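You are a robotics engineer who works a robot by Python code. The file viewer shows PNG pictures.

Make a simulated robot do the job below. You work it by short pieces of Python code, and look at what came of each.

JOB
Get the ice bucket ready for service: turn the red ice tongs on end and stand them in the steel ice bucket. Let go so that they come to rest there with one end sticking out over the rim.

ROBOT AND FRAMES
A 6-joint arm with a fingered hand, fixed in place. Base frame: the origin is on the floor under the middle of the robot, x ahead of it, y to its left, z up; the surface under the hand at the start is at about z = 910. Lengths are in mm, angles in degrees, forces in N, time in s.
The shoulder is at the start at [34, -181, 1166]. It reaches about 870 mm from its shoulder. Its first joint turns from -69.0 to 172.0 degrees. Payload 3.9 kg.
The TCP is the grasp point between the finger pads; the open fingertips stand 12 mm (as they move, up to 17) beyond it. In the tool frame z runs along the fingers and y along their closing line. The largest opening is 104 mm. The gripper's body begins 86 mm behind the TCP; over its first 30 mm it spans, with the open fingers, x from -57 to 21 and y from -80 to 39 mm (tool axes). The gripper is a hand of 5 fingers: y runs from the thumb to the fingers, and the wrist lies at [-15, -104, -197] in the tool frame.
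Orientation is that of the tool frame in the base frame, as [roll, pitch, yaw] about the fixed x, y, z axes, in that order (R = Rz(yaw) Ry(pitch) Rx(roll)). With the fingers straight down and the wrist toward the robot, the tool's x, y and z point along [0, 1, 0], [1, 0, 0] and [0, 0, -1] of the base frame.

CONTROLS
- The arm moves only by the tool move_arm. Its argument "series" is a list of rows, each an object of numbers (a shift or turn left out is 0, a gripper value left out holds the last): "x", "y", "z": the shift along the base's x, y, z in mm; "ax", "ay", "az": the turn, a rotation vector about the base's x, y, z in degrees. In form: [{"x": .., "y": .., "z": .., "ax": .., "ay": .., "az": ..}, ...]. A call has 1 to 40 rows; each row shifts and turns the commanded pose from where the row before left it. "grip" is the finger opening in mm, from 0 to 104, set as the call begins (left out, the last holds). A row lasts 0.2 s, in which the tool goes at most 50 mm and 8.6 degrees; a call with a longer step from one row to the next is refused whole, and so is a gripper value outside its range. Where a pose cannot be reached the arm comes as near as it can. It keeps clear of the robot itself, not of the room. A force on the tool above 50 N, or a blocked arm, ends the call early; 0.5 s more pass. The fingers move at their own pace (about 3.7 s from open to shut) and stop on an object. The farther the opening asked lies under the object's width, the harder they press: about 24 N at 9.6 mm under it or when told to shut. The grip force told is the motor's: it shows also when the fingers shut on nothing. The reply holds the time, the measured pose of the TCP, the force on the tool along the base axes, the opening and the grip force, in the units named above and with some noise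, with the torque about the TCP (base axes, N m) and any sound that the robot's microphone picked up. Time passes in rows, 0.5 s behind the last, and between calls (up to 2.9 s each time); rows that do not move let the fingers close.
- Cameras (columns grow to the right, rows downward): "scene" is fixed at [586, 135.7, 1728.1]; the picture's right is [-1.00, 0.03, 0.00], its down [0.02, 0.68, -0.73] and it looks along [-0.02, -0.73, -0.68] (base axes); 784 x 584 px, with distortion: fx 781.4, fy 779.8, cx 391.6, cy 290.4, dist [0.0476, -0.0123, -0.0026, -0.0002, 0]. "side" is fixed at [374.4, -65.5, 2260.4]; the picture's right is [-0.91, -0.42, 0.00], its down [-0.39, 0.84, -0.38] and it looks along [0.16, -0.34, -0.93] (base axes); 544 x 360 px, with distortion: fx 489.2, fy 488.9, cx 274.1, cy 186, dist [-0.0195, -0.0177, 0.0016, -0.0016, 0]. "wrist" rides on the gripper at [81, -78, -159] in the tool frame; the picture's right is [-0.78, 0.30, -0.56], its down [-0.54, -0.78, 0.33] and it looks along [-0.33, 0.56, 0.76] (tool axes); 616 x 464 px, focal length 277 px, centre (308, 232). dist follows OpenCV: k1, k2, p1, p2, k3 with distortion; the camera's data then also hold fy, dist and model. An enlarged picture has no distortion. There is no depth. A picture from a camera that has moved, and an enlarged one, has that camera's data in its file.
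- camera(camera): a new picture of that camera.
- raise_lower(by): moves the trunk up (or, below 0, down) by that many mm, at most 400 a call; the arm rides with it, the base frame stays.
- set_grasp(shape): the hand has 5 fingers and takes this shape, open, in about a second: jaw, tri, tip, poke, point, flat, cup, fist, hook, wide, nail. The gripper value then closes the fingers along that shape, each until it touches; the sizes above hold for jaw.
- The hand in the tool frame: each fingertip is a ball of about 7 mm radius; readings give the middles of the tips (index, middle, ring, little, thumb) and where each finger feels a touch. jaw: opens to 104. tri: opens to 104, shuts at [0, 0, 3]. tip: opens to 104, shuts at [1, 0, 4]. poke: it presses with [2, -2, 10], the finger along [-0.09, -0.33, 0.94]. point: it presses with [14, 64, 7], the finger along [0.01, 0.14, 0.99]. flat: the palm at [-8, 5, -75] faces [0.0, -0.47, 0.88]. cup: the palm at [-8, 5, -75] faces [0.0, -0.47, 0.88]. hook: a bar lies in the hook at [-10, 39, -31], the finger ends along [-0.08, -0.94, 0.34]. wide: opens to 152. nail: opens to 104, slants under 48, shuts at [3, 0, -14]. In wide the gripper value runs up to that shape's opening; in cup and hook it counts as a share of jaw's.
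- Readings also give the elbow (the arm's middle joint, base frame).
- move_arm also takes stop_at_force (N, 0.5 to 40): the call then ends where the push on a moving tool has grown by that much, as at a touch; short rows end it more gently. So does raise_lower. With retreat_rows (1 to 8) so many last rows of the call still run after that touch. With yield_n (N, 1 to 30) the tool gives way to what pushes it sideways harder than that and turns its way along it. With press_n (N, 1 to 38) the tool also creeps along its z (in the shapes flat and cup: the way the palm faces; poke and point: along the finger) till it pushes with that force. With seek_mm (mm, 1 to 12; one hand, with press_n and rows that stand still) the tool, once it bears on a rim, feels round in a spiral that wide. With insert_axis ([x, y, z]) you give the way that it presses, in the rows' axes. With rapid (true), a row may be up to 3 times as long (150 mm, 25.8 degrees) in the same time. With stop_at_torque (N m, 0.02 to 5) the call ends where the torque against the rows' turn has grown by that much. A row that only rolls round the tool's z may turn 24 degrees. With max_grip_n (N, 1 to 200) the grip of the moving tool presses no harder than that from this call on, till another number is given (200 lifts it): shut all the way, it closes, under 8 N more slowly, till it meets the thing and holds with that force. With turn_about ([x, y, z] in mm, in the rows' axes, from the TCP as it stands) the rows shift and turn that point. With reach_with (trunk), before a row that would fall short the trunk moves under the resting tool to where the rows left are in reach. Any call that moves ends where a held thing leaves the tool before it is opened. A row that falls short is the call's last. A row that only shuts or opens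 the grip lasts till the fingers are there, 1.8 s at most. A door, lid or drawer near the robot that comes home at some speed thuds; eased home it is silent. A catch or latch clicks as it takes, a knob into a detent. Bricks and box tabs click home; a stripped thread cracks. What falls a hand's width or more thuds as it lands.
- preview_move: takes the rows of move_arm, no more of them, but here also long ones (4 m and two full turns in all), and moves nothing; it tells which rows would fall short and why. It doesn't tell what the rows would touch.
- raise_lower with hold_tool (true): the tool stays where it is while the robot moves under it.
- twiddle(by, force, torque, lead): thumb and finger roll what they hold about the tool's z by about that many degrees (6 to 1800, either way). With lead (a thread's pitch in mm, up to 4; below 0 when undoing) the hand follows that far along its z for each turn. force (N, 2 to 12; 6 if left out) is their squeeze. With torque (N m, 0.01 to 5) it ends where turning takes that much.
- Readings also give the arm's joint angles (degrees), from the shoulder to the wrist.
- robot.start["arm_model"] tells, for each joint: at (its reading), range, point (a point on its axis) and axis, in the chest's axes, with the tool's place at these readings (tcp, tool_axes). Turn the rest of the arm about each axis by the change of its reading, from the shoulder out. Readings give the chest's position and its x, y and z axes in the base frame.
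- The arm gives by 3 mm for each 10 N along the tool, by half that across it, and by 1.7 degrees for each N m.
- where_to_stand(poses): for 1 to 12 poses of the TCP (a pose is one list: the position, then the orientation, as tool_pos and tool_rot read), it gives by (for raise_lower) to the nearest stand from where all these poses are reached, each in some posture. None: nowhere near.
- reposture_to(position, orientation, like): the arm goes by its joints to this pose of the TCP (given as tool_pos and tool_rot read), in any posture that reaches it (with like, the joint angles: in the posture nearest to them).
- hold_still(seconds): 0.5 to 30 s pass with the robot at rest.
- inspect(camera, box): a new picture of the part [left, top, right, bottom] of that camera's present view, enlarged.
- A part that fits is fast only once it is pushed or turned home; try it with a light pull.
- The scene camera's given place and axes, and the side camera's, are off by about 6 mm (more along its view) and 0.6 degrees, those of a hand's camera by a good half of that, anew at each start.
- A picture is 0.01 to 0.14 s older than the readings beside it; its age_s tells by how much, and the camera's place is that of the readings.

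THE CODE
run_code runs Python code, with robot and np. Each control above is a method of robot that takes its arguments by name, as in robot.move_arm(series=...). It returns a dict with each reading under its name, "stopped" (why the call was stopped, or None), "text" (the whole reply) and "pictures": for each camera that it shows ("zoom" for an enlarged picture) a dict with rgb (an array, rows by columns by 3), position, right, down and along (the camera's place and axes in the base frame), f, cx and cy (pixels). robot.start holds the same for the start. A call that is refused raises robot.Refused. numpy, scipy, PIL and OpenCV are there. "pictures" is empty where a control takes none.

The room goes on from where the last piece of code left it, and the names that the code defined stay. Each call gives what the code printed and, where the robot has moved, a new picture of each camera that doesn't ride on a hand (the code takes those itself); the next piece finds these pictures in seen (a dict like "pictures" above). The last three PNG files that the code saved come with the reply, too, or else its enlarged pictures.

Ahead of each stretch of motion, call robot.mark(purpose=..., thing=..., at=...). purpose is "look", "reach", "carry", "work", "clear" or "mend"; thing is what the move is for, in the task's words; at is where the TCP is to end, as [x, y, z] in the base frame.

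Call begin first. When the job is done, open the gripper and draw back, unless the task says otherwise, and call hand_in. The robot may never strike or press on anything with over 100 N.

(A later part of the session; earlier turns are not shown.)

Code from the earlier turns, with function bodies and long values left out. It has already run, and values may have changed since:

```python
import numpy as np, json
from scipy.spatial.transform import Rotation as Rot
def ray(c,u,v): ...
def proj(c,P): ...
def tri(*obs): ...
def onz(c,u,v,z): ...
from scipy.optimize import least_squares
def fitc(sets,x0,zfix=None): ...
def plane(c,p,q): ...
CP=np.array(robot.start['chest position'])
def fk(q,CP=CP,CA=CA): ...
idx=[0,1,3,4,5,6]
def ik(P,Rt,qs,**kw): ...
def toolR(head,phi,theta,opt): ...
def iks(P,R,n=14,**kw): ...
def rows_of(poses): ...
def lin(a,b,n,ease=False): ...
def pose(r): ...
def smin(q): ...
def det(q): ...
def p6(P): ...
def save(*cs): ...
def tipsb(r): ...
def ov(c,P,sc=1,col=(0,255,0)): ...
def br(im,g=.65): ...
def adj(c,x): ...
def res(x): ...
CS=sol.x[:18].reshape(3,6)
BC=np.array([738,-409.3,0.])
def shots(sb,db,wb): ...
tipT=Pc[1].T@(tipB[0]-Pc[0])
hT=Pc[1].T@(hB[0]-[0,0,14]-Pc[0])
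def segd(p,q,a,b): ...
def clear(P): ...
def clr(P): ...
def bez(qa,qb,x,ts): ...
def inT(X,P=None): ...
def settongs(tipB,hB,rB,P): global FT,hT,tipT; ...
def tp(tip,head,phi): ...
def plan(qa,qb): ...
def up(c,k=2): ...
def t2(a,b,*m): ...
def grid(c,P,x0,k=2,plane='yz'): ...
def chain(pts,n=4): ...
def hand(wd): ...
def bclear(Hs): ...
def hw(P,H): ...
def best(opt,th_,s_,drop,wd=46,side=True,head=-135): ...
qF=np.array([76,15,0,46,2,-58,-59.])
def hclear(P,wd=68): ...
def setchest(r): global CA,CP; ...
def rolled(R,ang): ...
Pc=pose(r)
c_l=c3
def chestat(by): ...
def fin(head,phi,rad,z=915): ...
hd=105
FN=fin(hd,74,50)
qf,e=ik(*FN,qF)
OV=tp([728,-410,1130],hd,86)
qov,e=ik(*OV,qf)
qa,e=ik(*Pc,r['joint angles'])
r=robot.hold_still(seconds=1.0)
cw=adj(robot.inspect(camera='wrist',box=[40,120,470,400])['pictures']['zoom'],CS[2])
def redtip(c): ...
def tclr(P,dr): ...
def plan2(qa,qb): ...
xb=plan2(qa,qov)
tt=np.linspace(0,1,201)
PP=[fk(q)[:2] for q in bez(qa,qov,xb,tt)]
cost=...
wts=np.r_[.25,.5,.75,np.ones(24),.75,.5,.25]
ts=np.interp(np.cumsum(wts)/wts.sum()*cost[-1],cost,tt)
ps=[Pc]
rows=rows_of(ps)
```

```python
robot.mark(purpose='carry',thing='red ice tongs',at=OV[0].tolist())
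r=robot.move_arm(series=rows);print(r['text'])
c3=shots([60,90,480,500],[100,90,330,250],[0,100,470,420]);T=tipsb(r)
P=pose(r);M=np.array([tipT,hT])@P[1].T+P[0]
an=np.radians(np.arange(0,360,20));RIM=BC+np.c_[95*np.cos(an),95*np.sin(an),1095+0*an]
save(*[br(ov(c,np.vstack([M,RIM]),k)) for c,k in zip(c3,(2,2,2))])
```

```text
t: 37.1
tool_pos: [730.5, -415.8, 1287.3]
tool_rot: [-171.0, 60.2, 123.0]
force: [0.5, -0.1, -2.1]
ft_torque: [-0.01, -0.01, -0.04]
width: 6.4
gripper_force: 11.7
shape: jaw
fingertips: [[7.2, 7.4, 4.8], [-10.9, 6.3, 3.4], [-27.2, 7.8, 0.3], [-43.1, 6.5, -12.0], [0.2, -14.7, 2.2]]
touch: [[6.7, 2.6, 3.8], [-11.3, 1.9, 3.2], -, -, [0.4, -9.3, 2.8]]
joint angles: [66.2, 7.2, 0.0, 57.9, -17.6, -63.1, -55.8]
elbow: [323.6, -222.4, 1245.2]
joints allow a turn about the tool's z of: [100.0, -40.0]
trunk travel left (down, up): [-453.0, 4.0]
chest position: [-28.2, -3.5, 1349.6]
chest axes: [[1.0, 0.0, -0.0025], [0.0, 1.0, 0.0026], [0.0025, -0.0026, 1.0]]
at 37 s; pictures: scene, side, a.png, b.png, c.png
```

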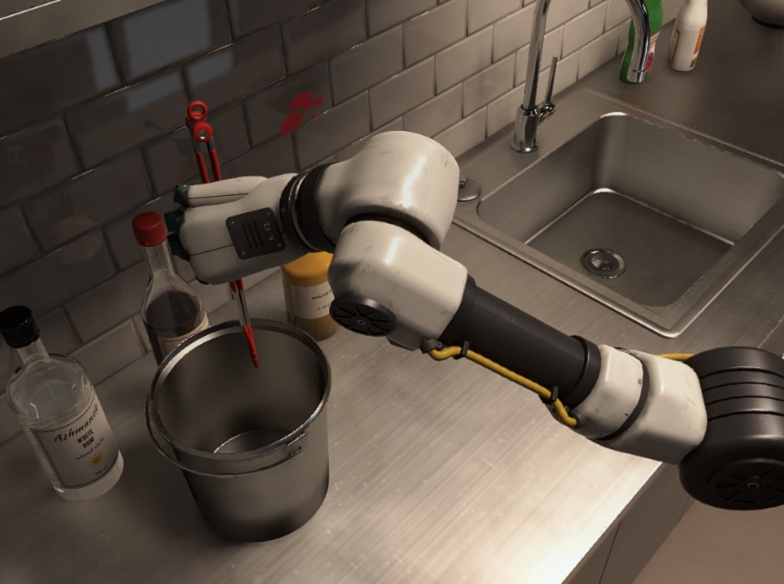

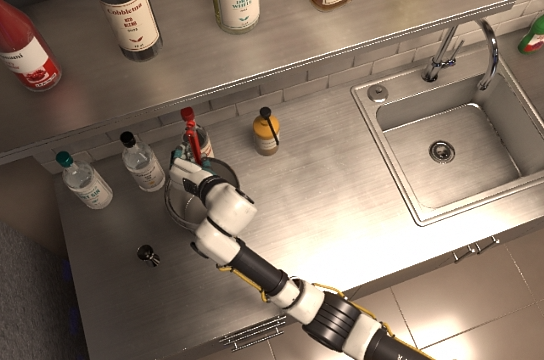

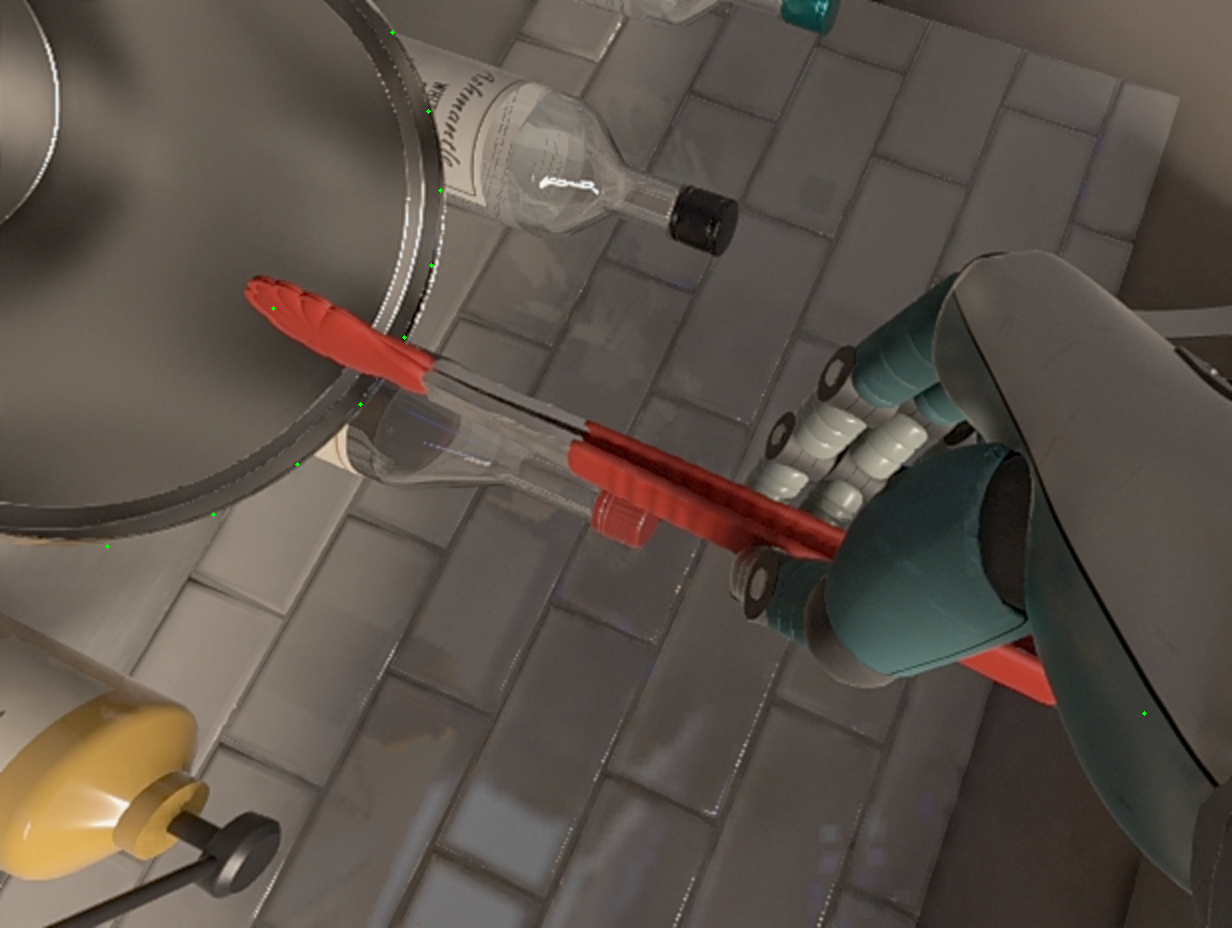

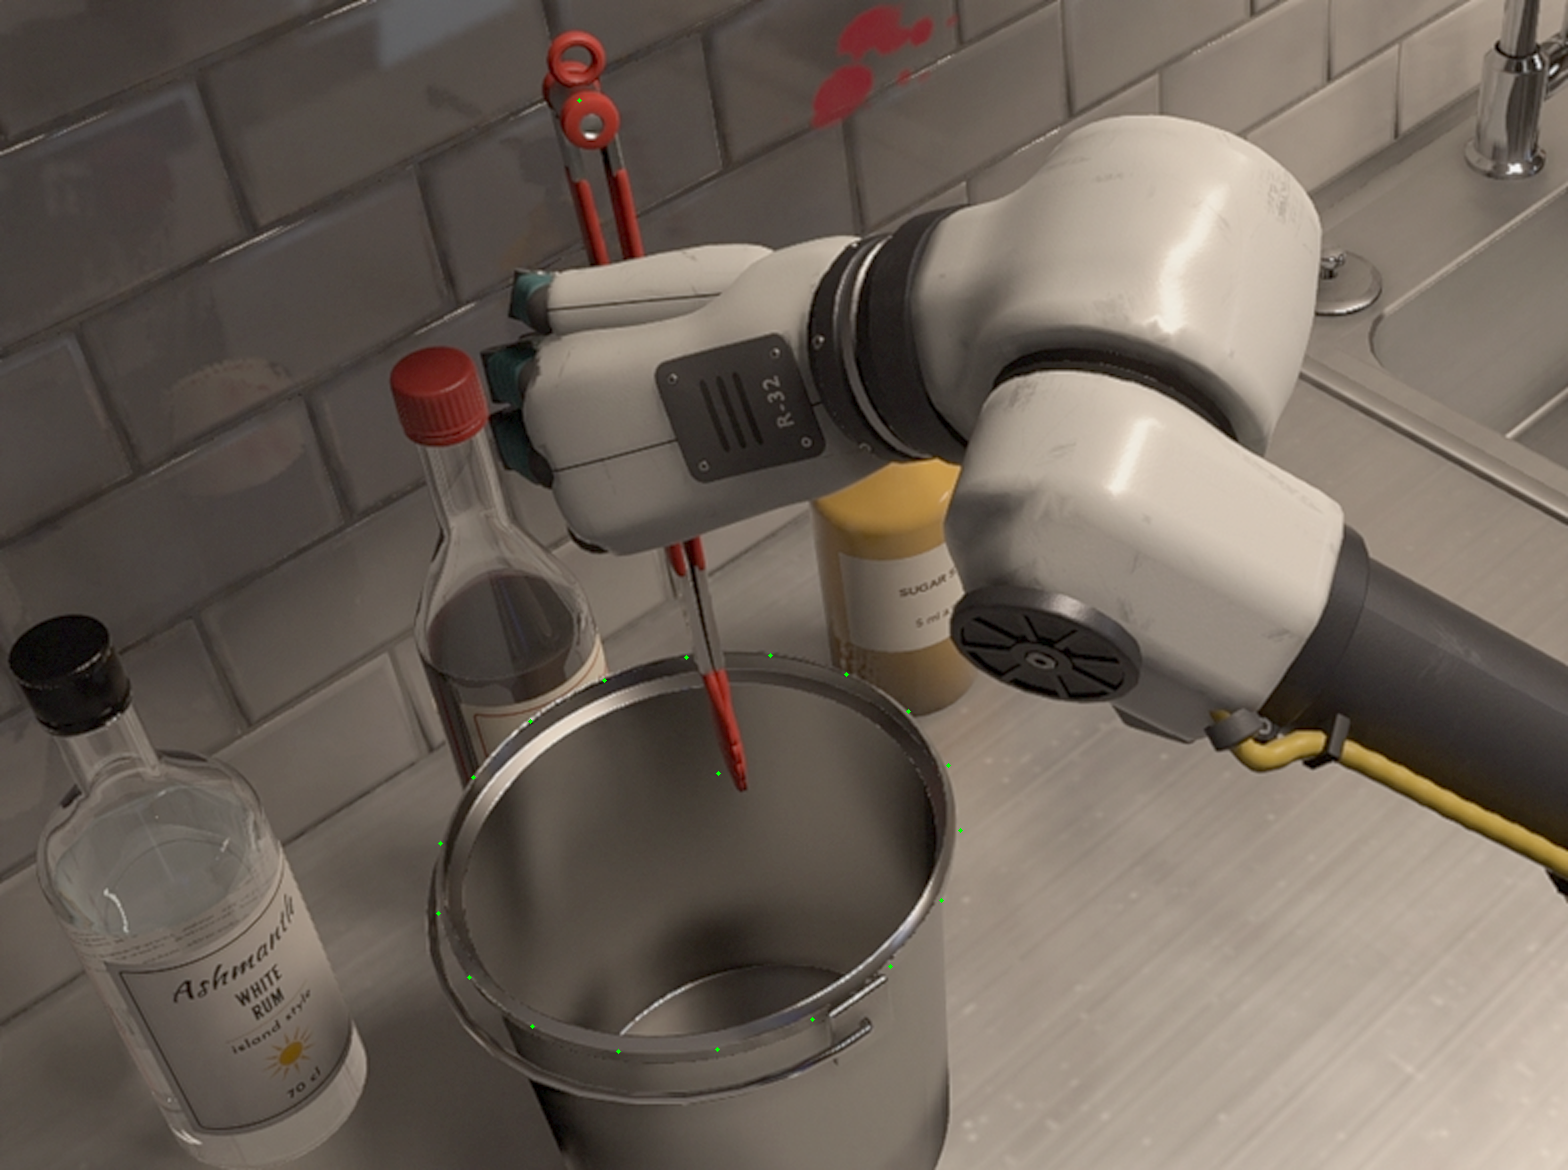

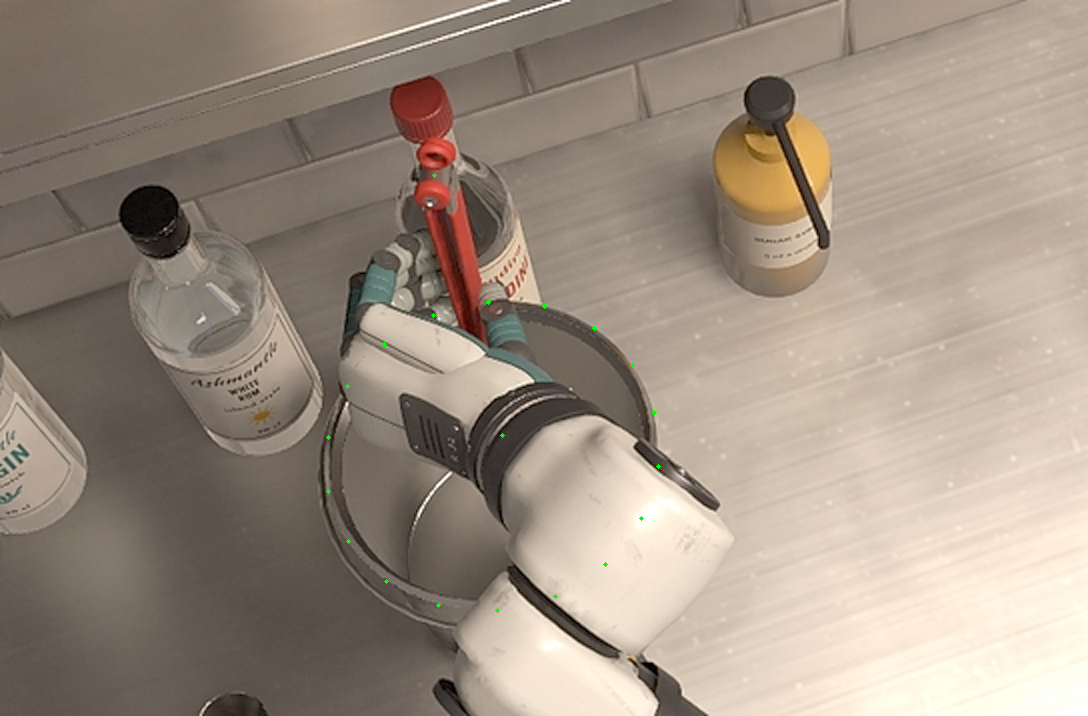

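```python
Pc=pose(r);setchest(r)
tipB=tri((c3[1],743/2,791/2),(c3[0],247/2,289/2));hB=tri((c3[1],592/2,126/2),(c3[2],429/2,202/2));rB=tri((c3[1],576/2,58/2),(c3[2],436/2,153/2))
for x in (tipB,hB,rB): print(x,inT(x[0]))
settongs(tipB[0],hB[0],rB[0],Pc);print(tipT,hT,np.linalg.norm(tipT-hT),np.round(FT,3).tolist())
def armclear(q):
    p,R,pts=fk(q)
    def axis(i):
        q2=q.copy();q2[i]+=1;v=Rot.from_matrix(fk(q2)[1]@R.T).as_rotvec();return v/np.linalg.norm(v)
    a6,a5=axis(5),axis(4)
    H=np.vstack([chain([np.r_[pts[5]-80*a6,46],np.r_[pts[5]+30*a6,46]]),chain([np.r_[pts[4],46],np.r_[pts[4]+205*a5,46]],8)])
    return round(bclear(H).min())
FN=fin(hd,74,50);q,_=ik(*Pc,r['joint angles']);M1=(FN[0]+[0,0,22],FN[1])
ps=[Pc]+lin(Pc,M1,12,ease=True)
for P in ps+[FN,(FN[0]-[0,0,8],FN[1])]:
    q,e=ik(*P,q);print(P[0],q,round(e,1),hclear(P,10)[0],hclear(P,52)[0],armclear(q),clear(P))
print(robot.preview_move(series=rows_of(ps+[FN,(FN[0]-[0,0,8],FN[1])]))['text'])
```

```text
(array([ 716.8, -398.3, 1132.4]), array([0.7, 0.7])) [145.4   7.1  57.3]
(array([ 728.2, -416.1, 1389.4]), array([0.6, 0.6])) [-88.1 -10.2 -50.7]
(array([ 733.3, -434.7, 1400. ]), array([0.3, 0.3])) [-106.5  -14.2  -39.2]
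[145.4   7.1  57.3] [-94.  -13.2 -34.4] 257.21360287322227 [[0.931, 0.34, -0.134], [0.079, 0.172, 0.982], [0.357, -0.925, 0.133]]
[ 730.5 -415.8 1287.3] [ 66.1   7.8   0.   57.3 -16.8 -62.6 -55.8] 0.0 194 186 258 {'tip': [717.0, -398.0, 1132.0], 'bucket': 76, 'syr': 239, 'gren': 137, 'cam': (1301, 183), 'wr': (1405, 176)}
[ 731.5 -417.2 1278.3] [ 65.4   8.1   0.   57.  -16.5 -61.7 -55.3] 0.0 185 177 252 {'tip': [718.0, -399.0, 1124.0], 'bucket': 73, 'syr': 237, 'gren': 134, 'cam': (1293, 181), 'wr': (1397, 173)}
[ 733.  -419.3 1265.2] [ 64.4   8.4   0.   56.5 -16.  -60.5 -54.7] 0.0 172 164 242 {'tip': [719.0, -399.0, 1111.0], 'bucket': 70, 'syr': 236, 'gren': 130, 'cam': (1281, 178), 'wr': (1385, 170)}
[ 734.9 -421.8 1248.7] [ 63.3   8.7   0.   55.7 -15.5 -58.8 -53.8] 0.0 156 149 230 {'tip': [721.0, -400.0, 1094.0], 'bucket': 71, 'syr': 234, 'gren': 124, 'cam': (1266, 175), 'wr': (1370, 166)}
[ 737.1 -424.8 1229.7] [ 62.1   9.1   0.   54.5 -14.9 -56.7 -52.9] 0.0 138 131 215 {'tip': [723.0, -401.0, 1076.0], 'bucket': 73, 'syr': 231, 'gren': 118, 'cam': (1249, 171), 'wr': (1352, 161)}
[ 739.4 -428.  1209.1] [ 61.    9.6   0.   52.8 -14.3 -54.3 -51.9] 0.0 118 111 197 {'tip': [725.0, -402.0, 1055.0], 'bucket': 75, 'syr': 227, 'gren': 110, 'cam': (1230, 167), 'wr': (1333, 156)}
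[ 741.8 -431.4 1187.6] [ 60.1  10.    0.   50.7 -13.8 -51.5 -50.8] 0.0 99 91 177 {'tip': [727.0, -403.0, 1034.0], 'bucket': 78, 'syr': 220, 'gren': 102, 'cam': (1211, 163), 'wr': (1313, 150)}
[ 744.3 -434.7 1166.2] [ 59.5  10.3   0.   48.  -13.4 -48.5 -49.7] 0.0 79 72 157 {'tip': [730.0, -405.0, 1013.0], 'bucket': 75, 'syr': 214, 'gren': 93, 'cam': (1191, 158), 'wr': (1293, 145)}
[ 746.6 -438.  1145.6] [ 59.2  10.6   0.   44.9 -13.  -45.3 -48.7] 0.0 62 54 138 {'tip': [732.0, -406.0, 993.0], 'bucket': 68, 'syr': 207, 'gren': 84, 'cam': (1173, 154), 'wr': (1274, 140)}
[ 748.8 -440.9 1126.6] [ 59.2  10.9   0.   41.4 -12.9 -42.1 -47.7] 0.0 48 38 121 {'tip': [734.0, -407.0, 975.0], 'bucket': 60, 'syr': 200, 'gren': 76, 'cam': (1155, 150), 'wr': (1257, 135)}
[ 750.7 -443.5 1110.1] [ 59.6  11.1   0.   37.7 -12.9 -39.  -46.8] 0.0 37 27 106 {'tip': [736.0, -408.0, 959.0], 'bucket': 53, 'syr': 194, 'gren': 71, 'cam': (1140, 147), 'wr': (1241, 130)}
[ 752.2 -445.6 1097. ] [ 60.2  11.2   0.   34.1 -13.  -36.2 -46. ] 0.0 31 21 94 {'tip': [737.0, -408.0, 946.0], 'bucket': 48, 'syr': 189, 'gren': 68, 'cam': (1128, 144), 'wr': (1229, 127)}
[ 753.2 -447.  1088. ] [ 60.8  11.3   0.   31.2 -13.3 -34.  -45.4] 0.0 24 18 85 {'tip': [738.0, -409.0, 937.0], 'bucket': 43, 'syr': 185, 'gren': 66, 'cam': (1120, 142), 'wr': (1221, 125)}
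[ 753.2 -447.  1066. ] [ 61.4  11.1   0.   25.5 -15.7 -29.  -42.8] 0.0 19 12 67 {'tip': [738.0, -409.0, 915.0], 'bucket': 37, 'syr': 180, 'gren': 66, 'cam': (1098, 142), 'wr': (1199, 125)}
[ 753.2 -447.  1058. ] [ 62.   11.1   0.   22.6 -17.1 -26.8 -41.3] 0.0 18 13 60 {'tip': [738.0, -409.0, 907.0], 'bucket': 35, 'syr': 178, 'gren': 66, 'cam': (1090, 142), 'wr': (1191, 125)}
every row is in reach
fingertips at the last pose, as now bent (base frame): [[758.0, -442.0, 1052.0], [763.0, -450.0, 1067.0], [767.0, -457.0, 1081.0], [766.0, -457.0, 1101.0], [740.0, -454.0, 1058.0]]
at 37 s; pictures: scene, side
```

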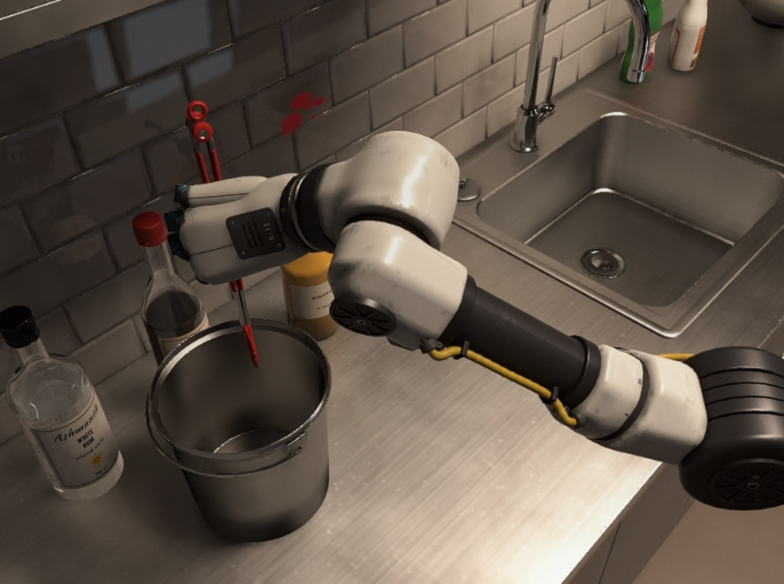

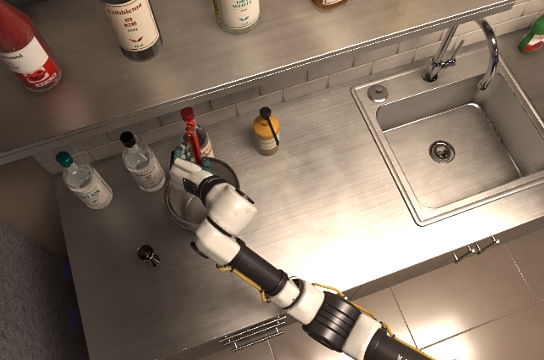

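```python
robot.mark(purpose='carry',thing='red ice tongs',at=FN[0].tolist())
r=robot.move_arm(series=rows_of(ps));print(r['text'])
if not r['stopped']:
    P=pose(r);dz=(P[0]+P[1]@tipT)[2]-912;print(dz)
    r=robot.move_arm(series=[{'z':-dz*k} for k in (.19,.19,.17,.14,.11,.08,.06,.06)],stop_at_force=1.8);print(r['text'])
c3=shots([60,190,480,560],[100,90,330,250],[0,20,500,420]);T=tipsb(r)
P=pose(r);M=np.array([tipT,hT])@P[1].T+P[0];print(M)
save(*[br(ov(c,np.vstack([M,RIM]),k)) for c,k in zip(c3,(2,2,2))])
```

```text
t: 40.1
tool_pos: [754.6, -445.8, 1088.5]
tool_rot: [-176.9, 53.7, 118.1]
force: [0.3, -0.7, -0.8]
ft_torque: [0.02, 0.0, 0.02]
width: 6.0
gripper_force: 11.7
shape: jaw
fingertips: [[6.0, 6.6, 2.8], [-10.2, 7.6, 3.1], [-27.7, 7.4, -0.1], [-42.4, 5.4, -11.8], [-0.3, -15.0, 3.1]]
touch: [[5.5, 3.2, 3.7], [-9.9, 2.0, 2.8], -, -, [-0.4, -10.1, 2.5]]
joint angles: [60.2, 10.8, 0.0, 33.0, -14.5, -35.2, -45.0]
elbow: [305.1, -242.5, 1216.0]
joints allow a turn about the tool's z of: [10.0, -10.0]
trunk travel left (down, up): [-453.0, 4.0]
chest position: [-28.1, -3.8, 1349.6]
chest axes: [[1.0, 0.0, -0.0026], [0.0, 1.0, 0.0029], [0.0026, -0.0029, 1.0]]
25.18879057242907
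t: 41.7
tool_pos: [755.9, -446.0, 1073.9]
tool_rot: [-177.2, 53.1, 118.1]
force: [-0.1, 0.0, -0.9]
ft_torque: [-0.01, 0.01, -0.01]
width: 6.0
gripper_force: 11.7
shape: jaw
fingertips: [[6.0, 6.6, 2.8], [-10.2, 7.6, 3.1], [-27.7, 7.4, -0.1], [-42.4, 5.4, -11.8], [-0.3, -15.0, 3.1]]
touch: [[4.5, 2.7, 3.5], [-9.8, 2.7, 3.4], [-26.9, 0.2, -0.2], -, [-0.8, -10.5, 3.1]]
joint angles: [60.6, 10.7, 0.0, 29.2, -15.4, -32.1, -43.5]
elbow: [309.1, -245.0, 1217.0]
joints allow a turn about the tool's z of: [10.0, -10.0]
trunk travel left (down, up): [-453.0, 4.0]
chest position: [-28.2, -3.8, 1349.6]
chest axes: [[1.0, 0.0, -0.0025], [0.0, 1.0, 0.0029], [0.0025, -0.0029, 1.0]]
stopped in row 6: the force on the tool changed by as much as was asked; the commanded pose now lies on the row's line, as far along as the tool got
[[ 740.3 -407.6  923. ]
 [ 759.2 -476.5 1170.1]]
at 42 s; pictures: scene, side, a.png, b.png, c.png
```

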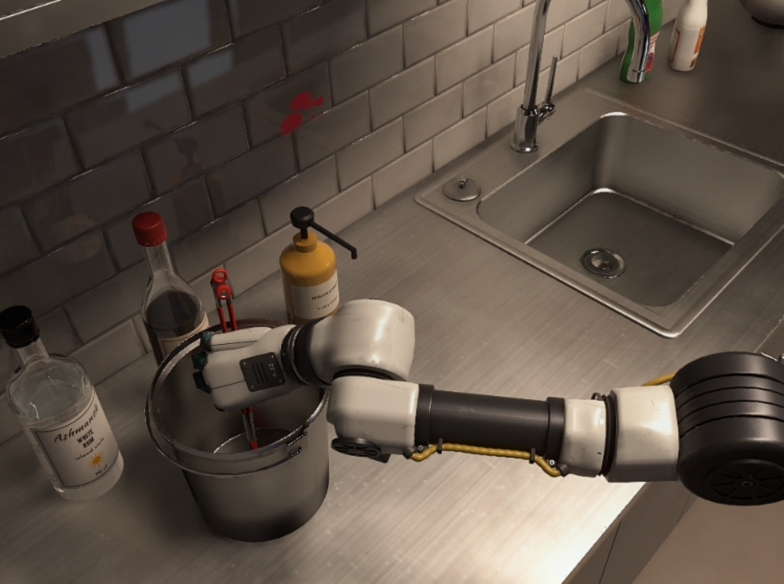

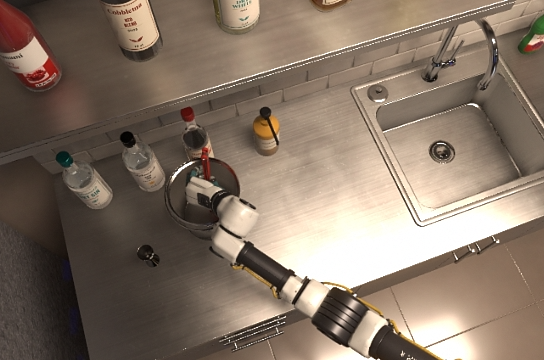

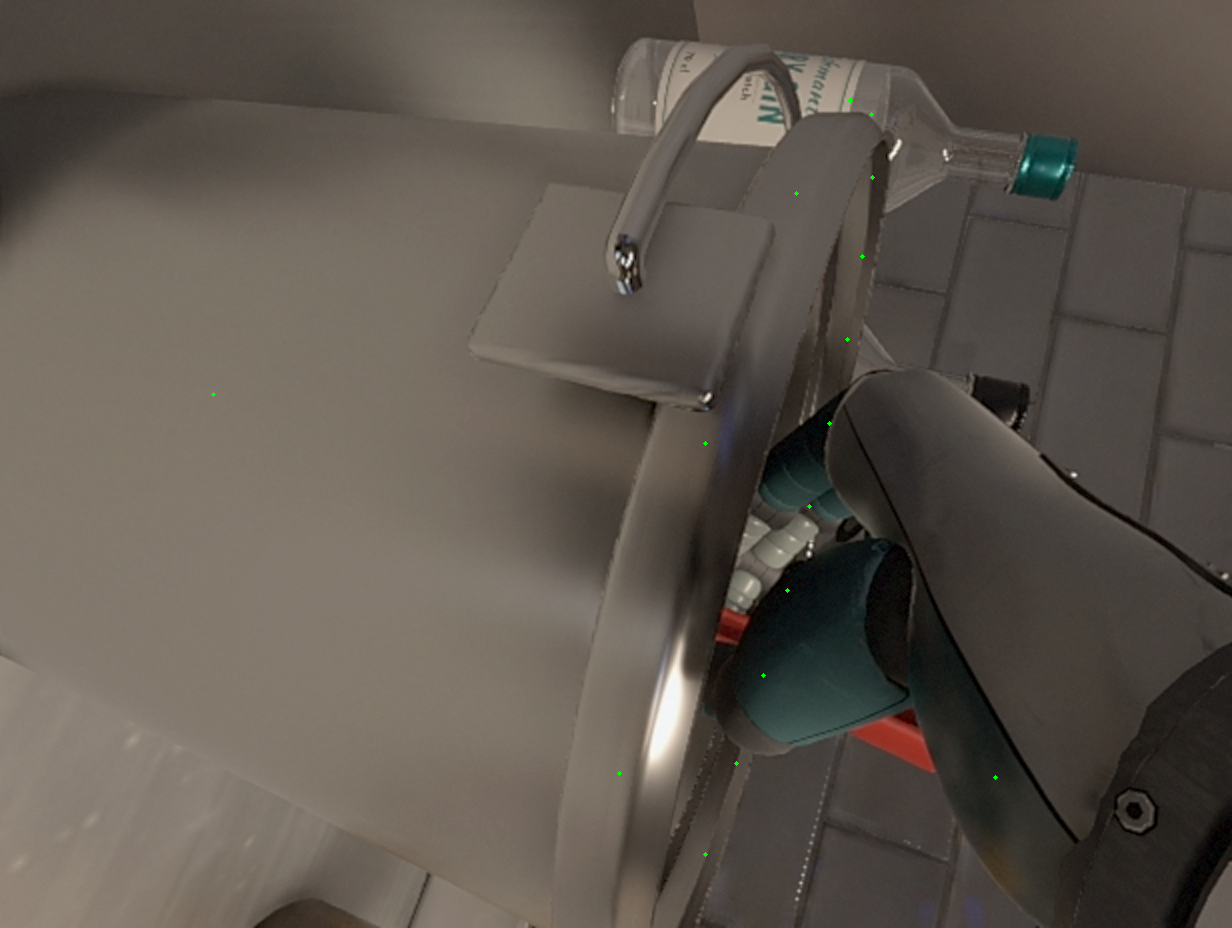

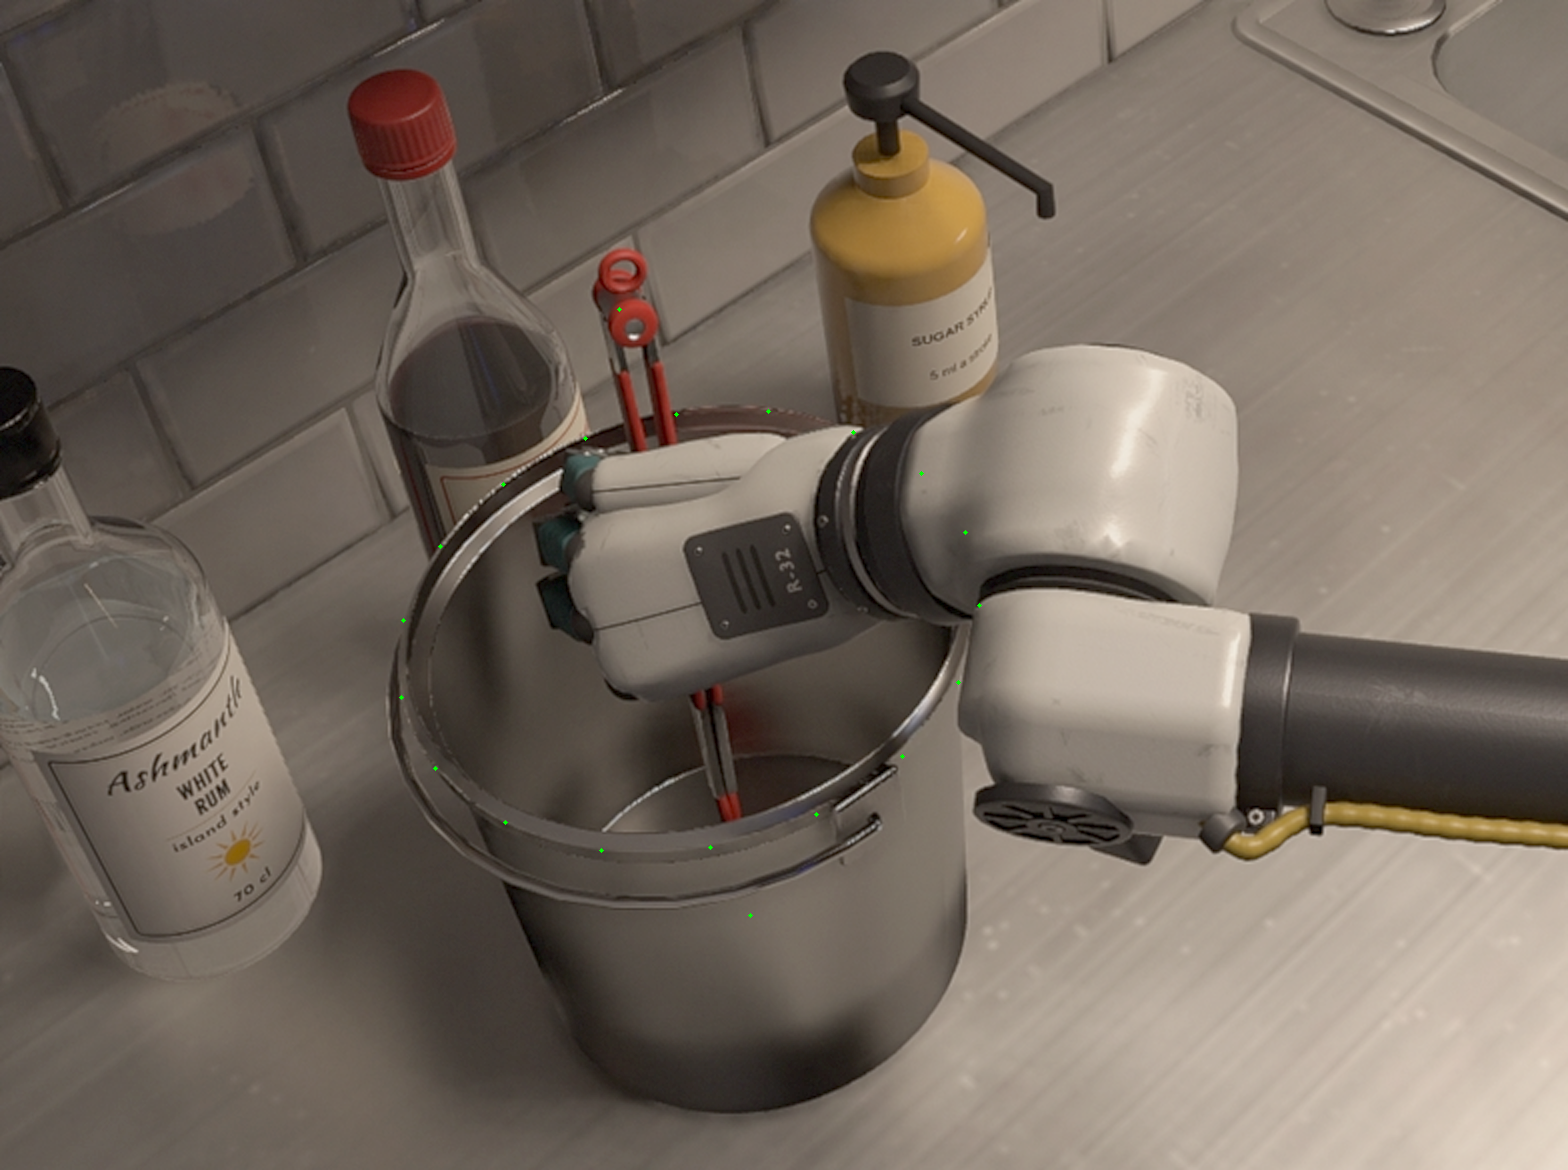

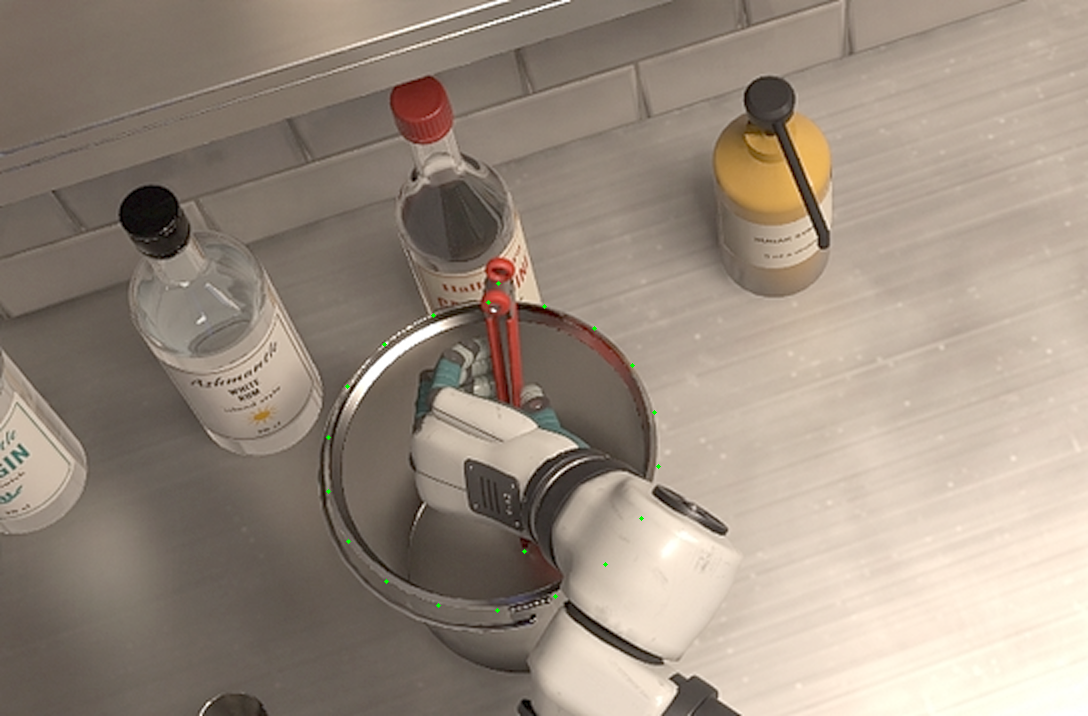

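```python
print(hclear(P,54))
robot.mark(purpose='clear',thing='red ice tongs',at=P[0].tolist())
r=robot.move_arm(series=[{}],grip=52);print(r['text'])
if r['width']<49:
    r=robot.hold_still(seconds=.7);print(r['text'])
c3=shots([110,230,400,500],[140,115,280,245],[0,20,500,420]);T=tipsb(r)
save(*[br(ov(c,T,k)) for c,k in zip(c3,(1,2,2))])
```

```text
(10, 176, 1058)
t: 44.0
tool_pos: [752.7, -445.2, 1075.9]
tool_rot: [-177.2, 53.2, 118.1]
force: [-1.0, 0.1, 0.7]
mean force: [0.09, -0.04, -0.07]
ft_torque: [0.01, 0.03, 0.0]
width: 52.4
gripper_force: 0.2
shape: jaw
fingertips: [[5.7, 32.1, 3.7], [-10.7, 33.6, 4.1], [-27.8, 34.2, -0.9], [-41.1, 35.9, -11.8], [0.0, -34.6, 3.3]]
joint angles: [59.6, 10.8, 0.0, 31.5, -14.7, -33.3, -44.0]
elbow: [306.4, -243.2, 1210.4]
joints allow a turn about the tool's z of: [10.0, -10.0]
trunk travel left (down, up): [-453.0, 4.0]
chest position: [-28.5, -3.6, 1349.6]
chest axes: [[1.0, 0.0, -0.0023], [0.0, 1.0, 0.0027], [0.0023, -0.0027, 1.0]]
at 44 s; pictures: scene, side, a.png, b.png, c.png
```

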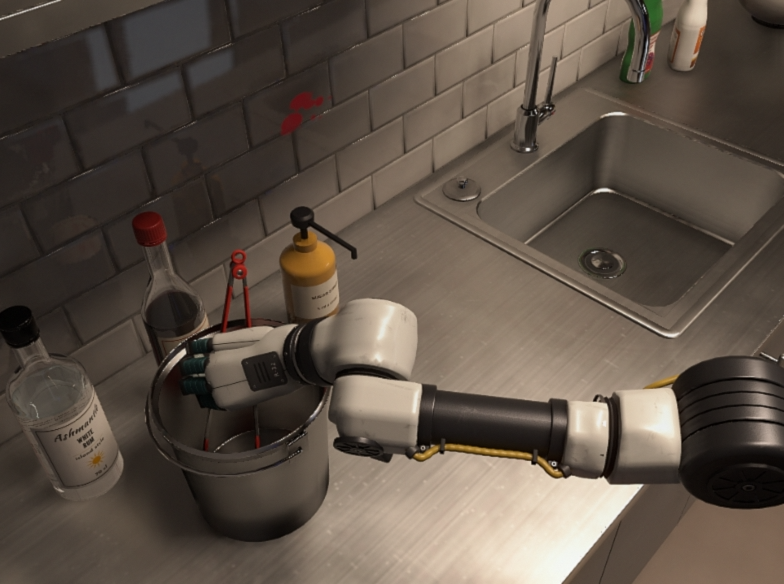

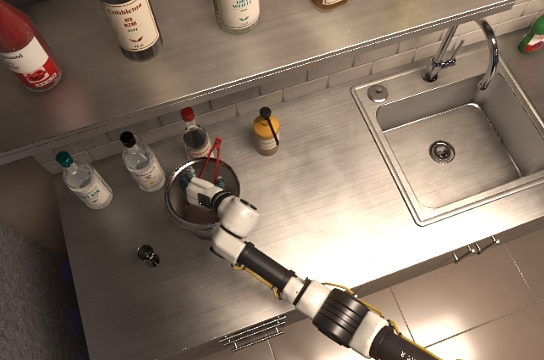

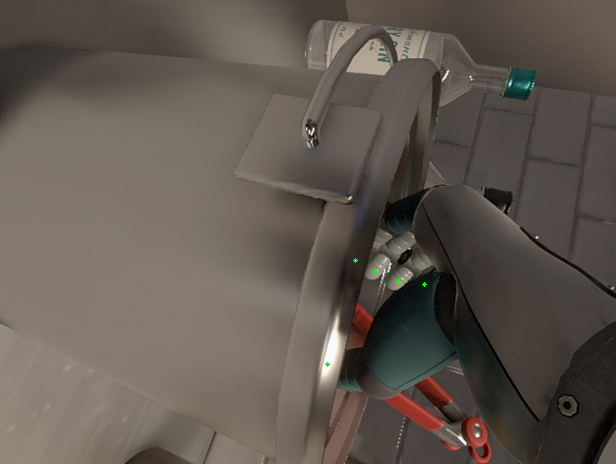

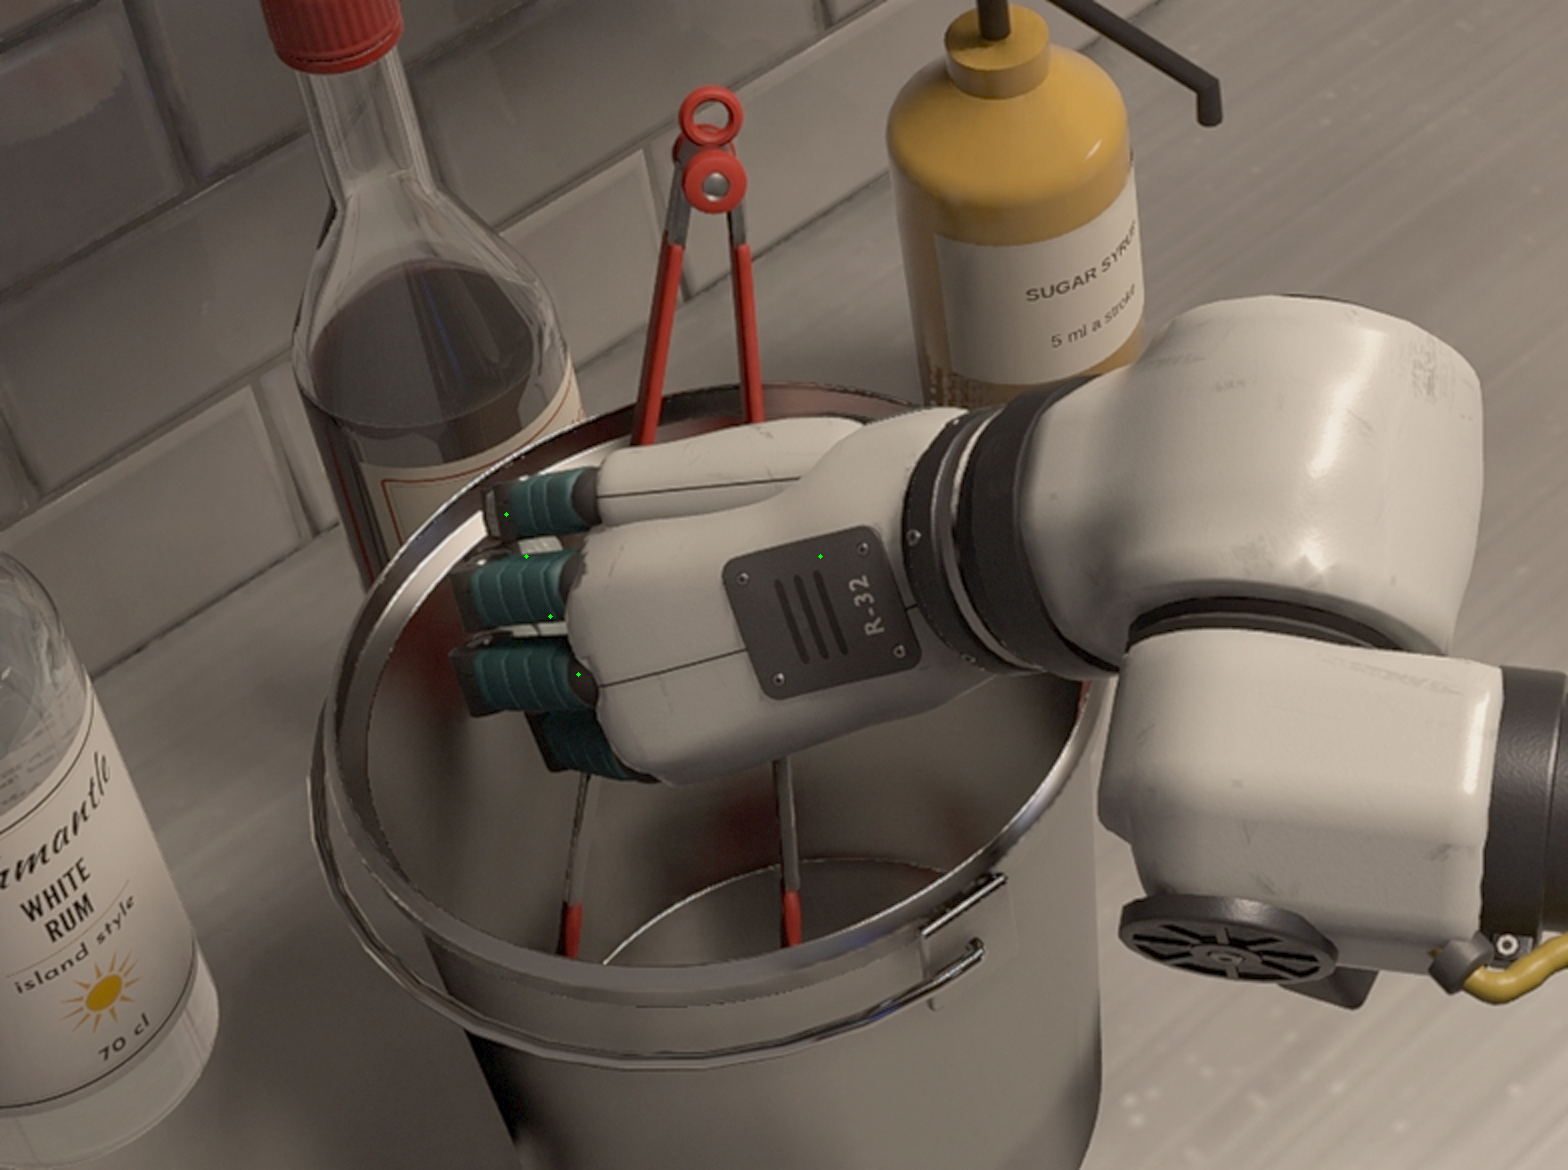

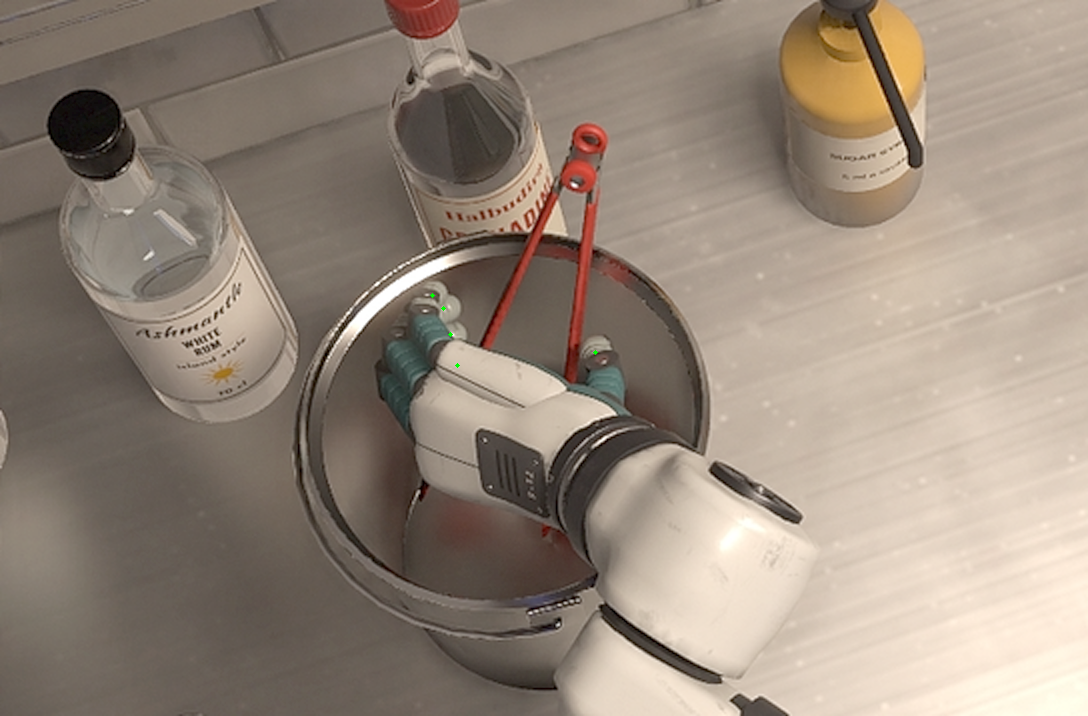

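```python
Pc=pose(r);setchest(r)
print(tri((c3[1],716/2,183/2),(c3[2],577/2,181/2),(c3[0],478,433)),tri((c3[1],711/2,115/2),(c3[2],590/2,138/2)))
cp=np.array([[0,0,0],[-14,45,50],[-25,40,130],[-150,25,165.]])
ts=np.linspace(0,1,13)[1:];ts=(.4*ts+.6*(3*ts**2-2*ts**3))[:,None]
off=(1-ts)**3*cp[0]+3*ts*(1-ts)**2*cp[1]+3*ts**2*(1-ts)*cp[2]+ts**3*cp[3]
ps=[Pc]+[(Pc[0]+o,Pc[1]) for o in off];q=np.array(r['joint angles']);ok=True
for P in ps:
    q,e=ik(*P,q);c=hclear(P,54)[0];print(P[0],q,round(e,1),c,armclear(q),clear(P)['wr']);ok&=c>=9 and e<1
pv=robot.preview_move(series=rows_of(ps))['text'];print(pv)
if ok and pv.startswith('every'):
    robot.mark(purpose='clear',thing='red ice tongs',at=ps[-1][0].tolist())
    r=robot.move_arm(series=rows_of(ps));print(r['text'])
    c3=shots([110,230,400,560],[140,115,280,245],[0,0,616,464])
    save(*[up(c,k) for c,k in zip(c3,(1,1,2))])
```

```text
(array([ 742. , -502.4, 1167.2]), array([1.4, 0.2, 1.5])) (array([ 743.6, -520.8, 1175. ]), array([0.4, 0.4]))
[ 752.7 -445.2 1075.9] [ 60.7  11.1   0.   29.1 -14.4 -31.9 -44.2] 0.0 13 76 (1209, 126)
[ 750.8 -439.4 1082.8] [ 59.1  10.7   0.   33.6 -13.9 -34.9 -44.7] 0.0 20 85 (1216, 132)
[ 748.  -432.  1093.6] [ 57.6  10.2   0.   38.8 -13.5 -38.6 -45.2] 0.0 30 98 (1226, 139)
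[ 744.  -424.4 1107.8] [ 56.3   9.7   0.   44.2 -13.1 -42.8 -45.9] 0.0 38 114 (1241, 147)
[ 738.5 -417.8 1124.9] [ 55.3   9.3   0.   49.7 -12.7 -47.2 -46.8] 0.0 47 134 (1258, 156)
[ 730.5 -412.9 1144.1] [ 54.4   9.2   0.   55.4 -12.  -52.  -47.9] 0.0 57 155 (1277, 165)
[ 719.3 -410.2 1164. ] [ 53.4   9.3   0.   61.5 -11.1 -57.  -49.1] 0.0 68 178 (1297, 174)
[ 704.3 -409.6 1183.4] [ 52.1   9.8   0.   68.  -10.  -62.2 -50.3] 0.0 82 201 (1316, 186)
[ 685.3 -410.7 1201.1] [ 50.6  10.7   0.   74.9  -8.6 -67.5 -51.2] 0.0 96 223 (1334, 198)
[ 663.4 -412.9 1216. ] [ 48.8  12.    0.   81.9  -7.1 -72.7 -51.9] 0.0 112 242 (1349, 212)
[ 640.3 -415.6 1227.7] [ 46.8  13.6   0.   88.6  -5.4 -77.4 -52.1] 0.0 118 259 (1361, 227)
[ 618.9 -418.2 1235.9] [ 44.8  15.3   0.   94.4  -3.7 -81.4 -51.9] 0.0 124 273 (1369, 240)
[ 602.7 -420.2 1240.9] [ 43.3  16.8   0.   98.6  -2.3 -84.1 -51.4] 0.0 130 283 (1374, 251)
every row is in reach
fingertips at the last pose, as now bent (base frame): [[632.0, -406.0, 1231.0], [638.0, -415.0, 1244.0], [641.0, -420.0, 1261.0], [643.0, -418.0, 1279.0], [573.0, -438.0, 1238.0]]
t: 47.0
tool_pos: [602.0, -421.1, 1238.7]
tool_rot: [-177.2, 53.2, 118.1]
force: [-0.3, 0.0, 0.5]
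ft_torque: [-0.01, 0.02, 0.02]
width: 52.4
gripper_force: 0.0
shape: jaw
fingertips: [[5.7, 32.1, 3.7], [-10.7, 33.6, 4.1], [-27.8, 34.2, -0.9], [-41.1, 35.9, -11.8], [0.0, -34.6, 3.3]]
joint angles: [43.3, 16.1, 0.0, 99.1, -3.2, -84.6, -51.7]
elbow: [248.8, -274.1, 1137.4]
joints allow a turn about the tool's z of: [190.0, -70.0]
trunk travel left (down, up): [-453.0, 4.0]
chest position: [-27.1, -3.9, 1349.1]
chest axes: [[1.0, 0.0, -0.0017], [0.0, 1.0, 0.0028], [0.0017, -0.0028, 1.0]]
at 47 s; pictures: scene, side, a.png, b.png, c.png
```

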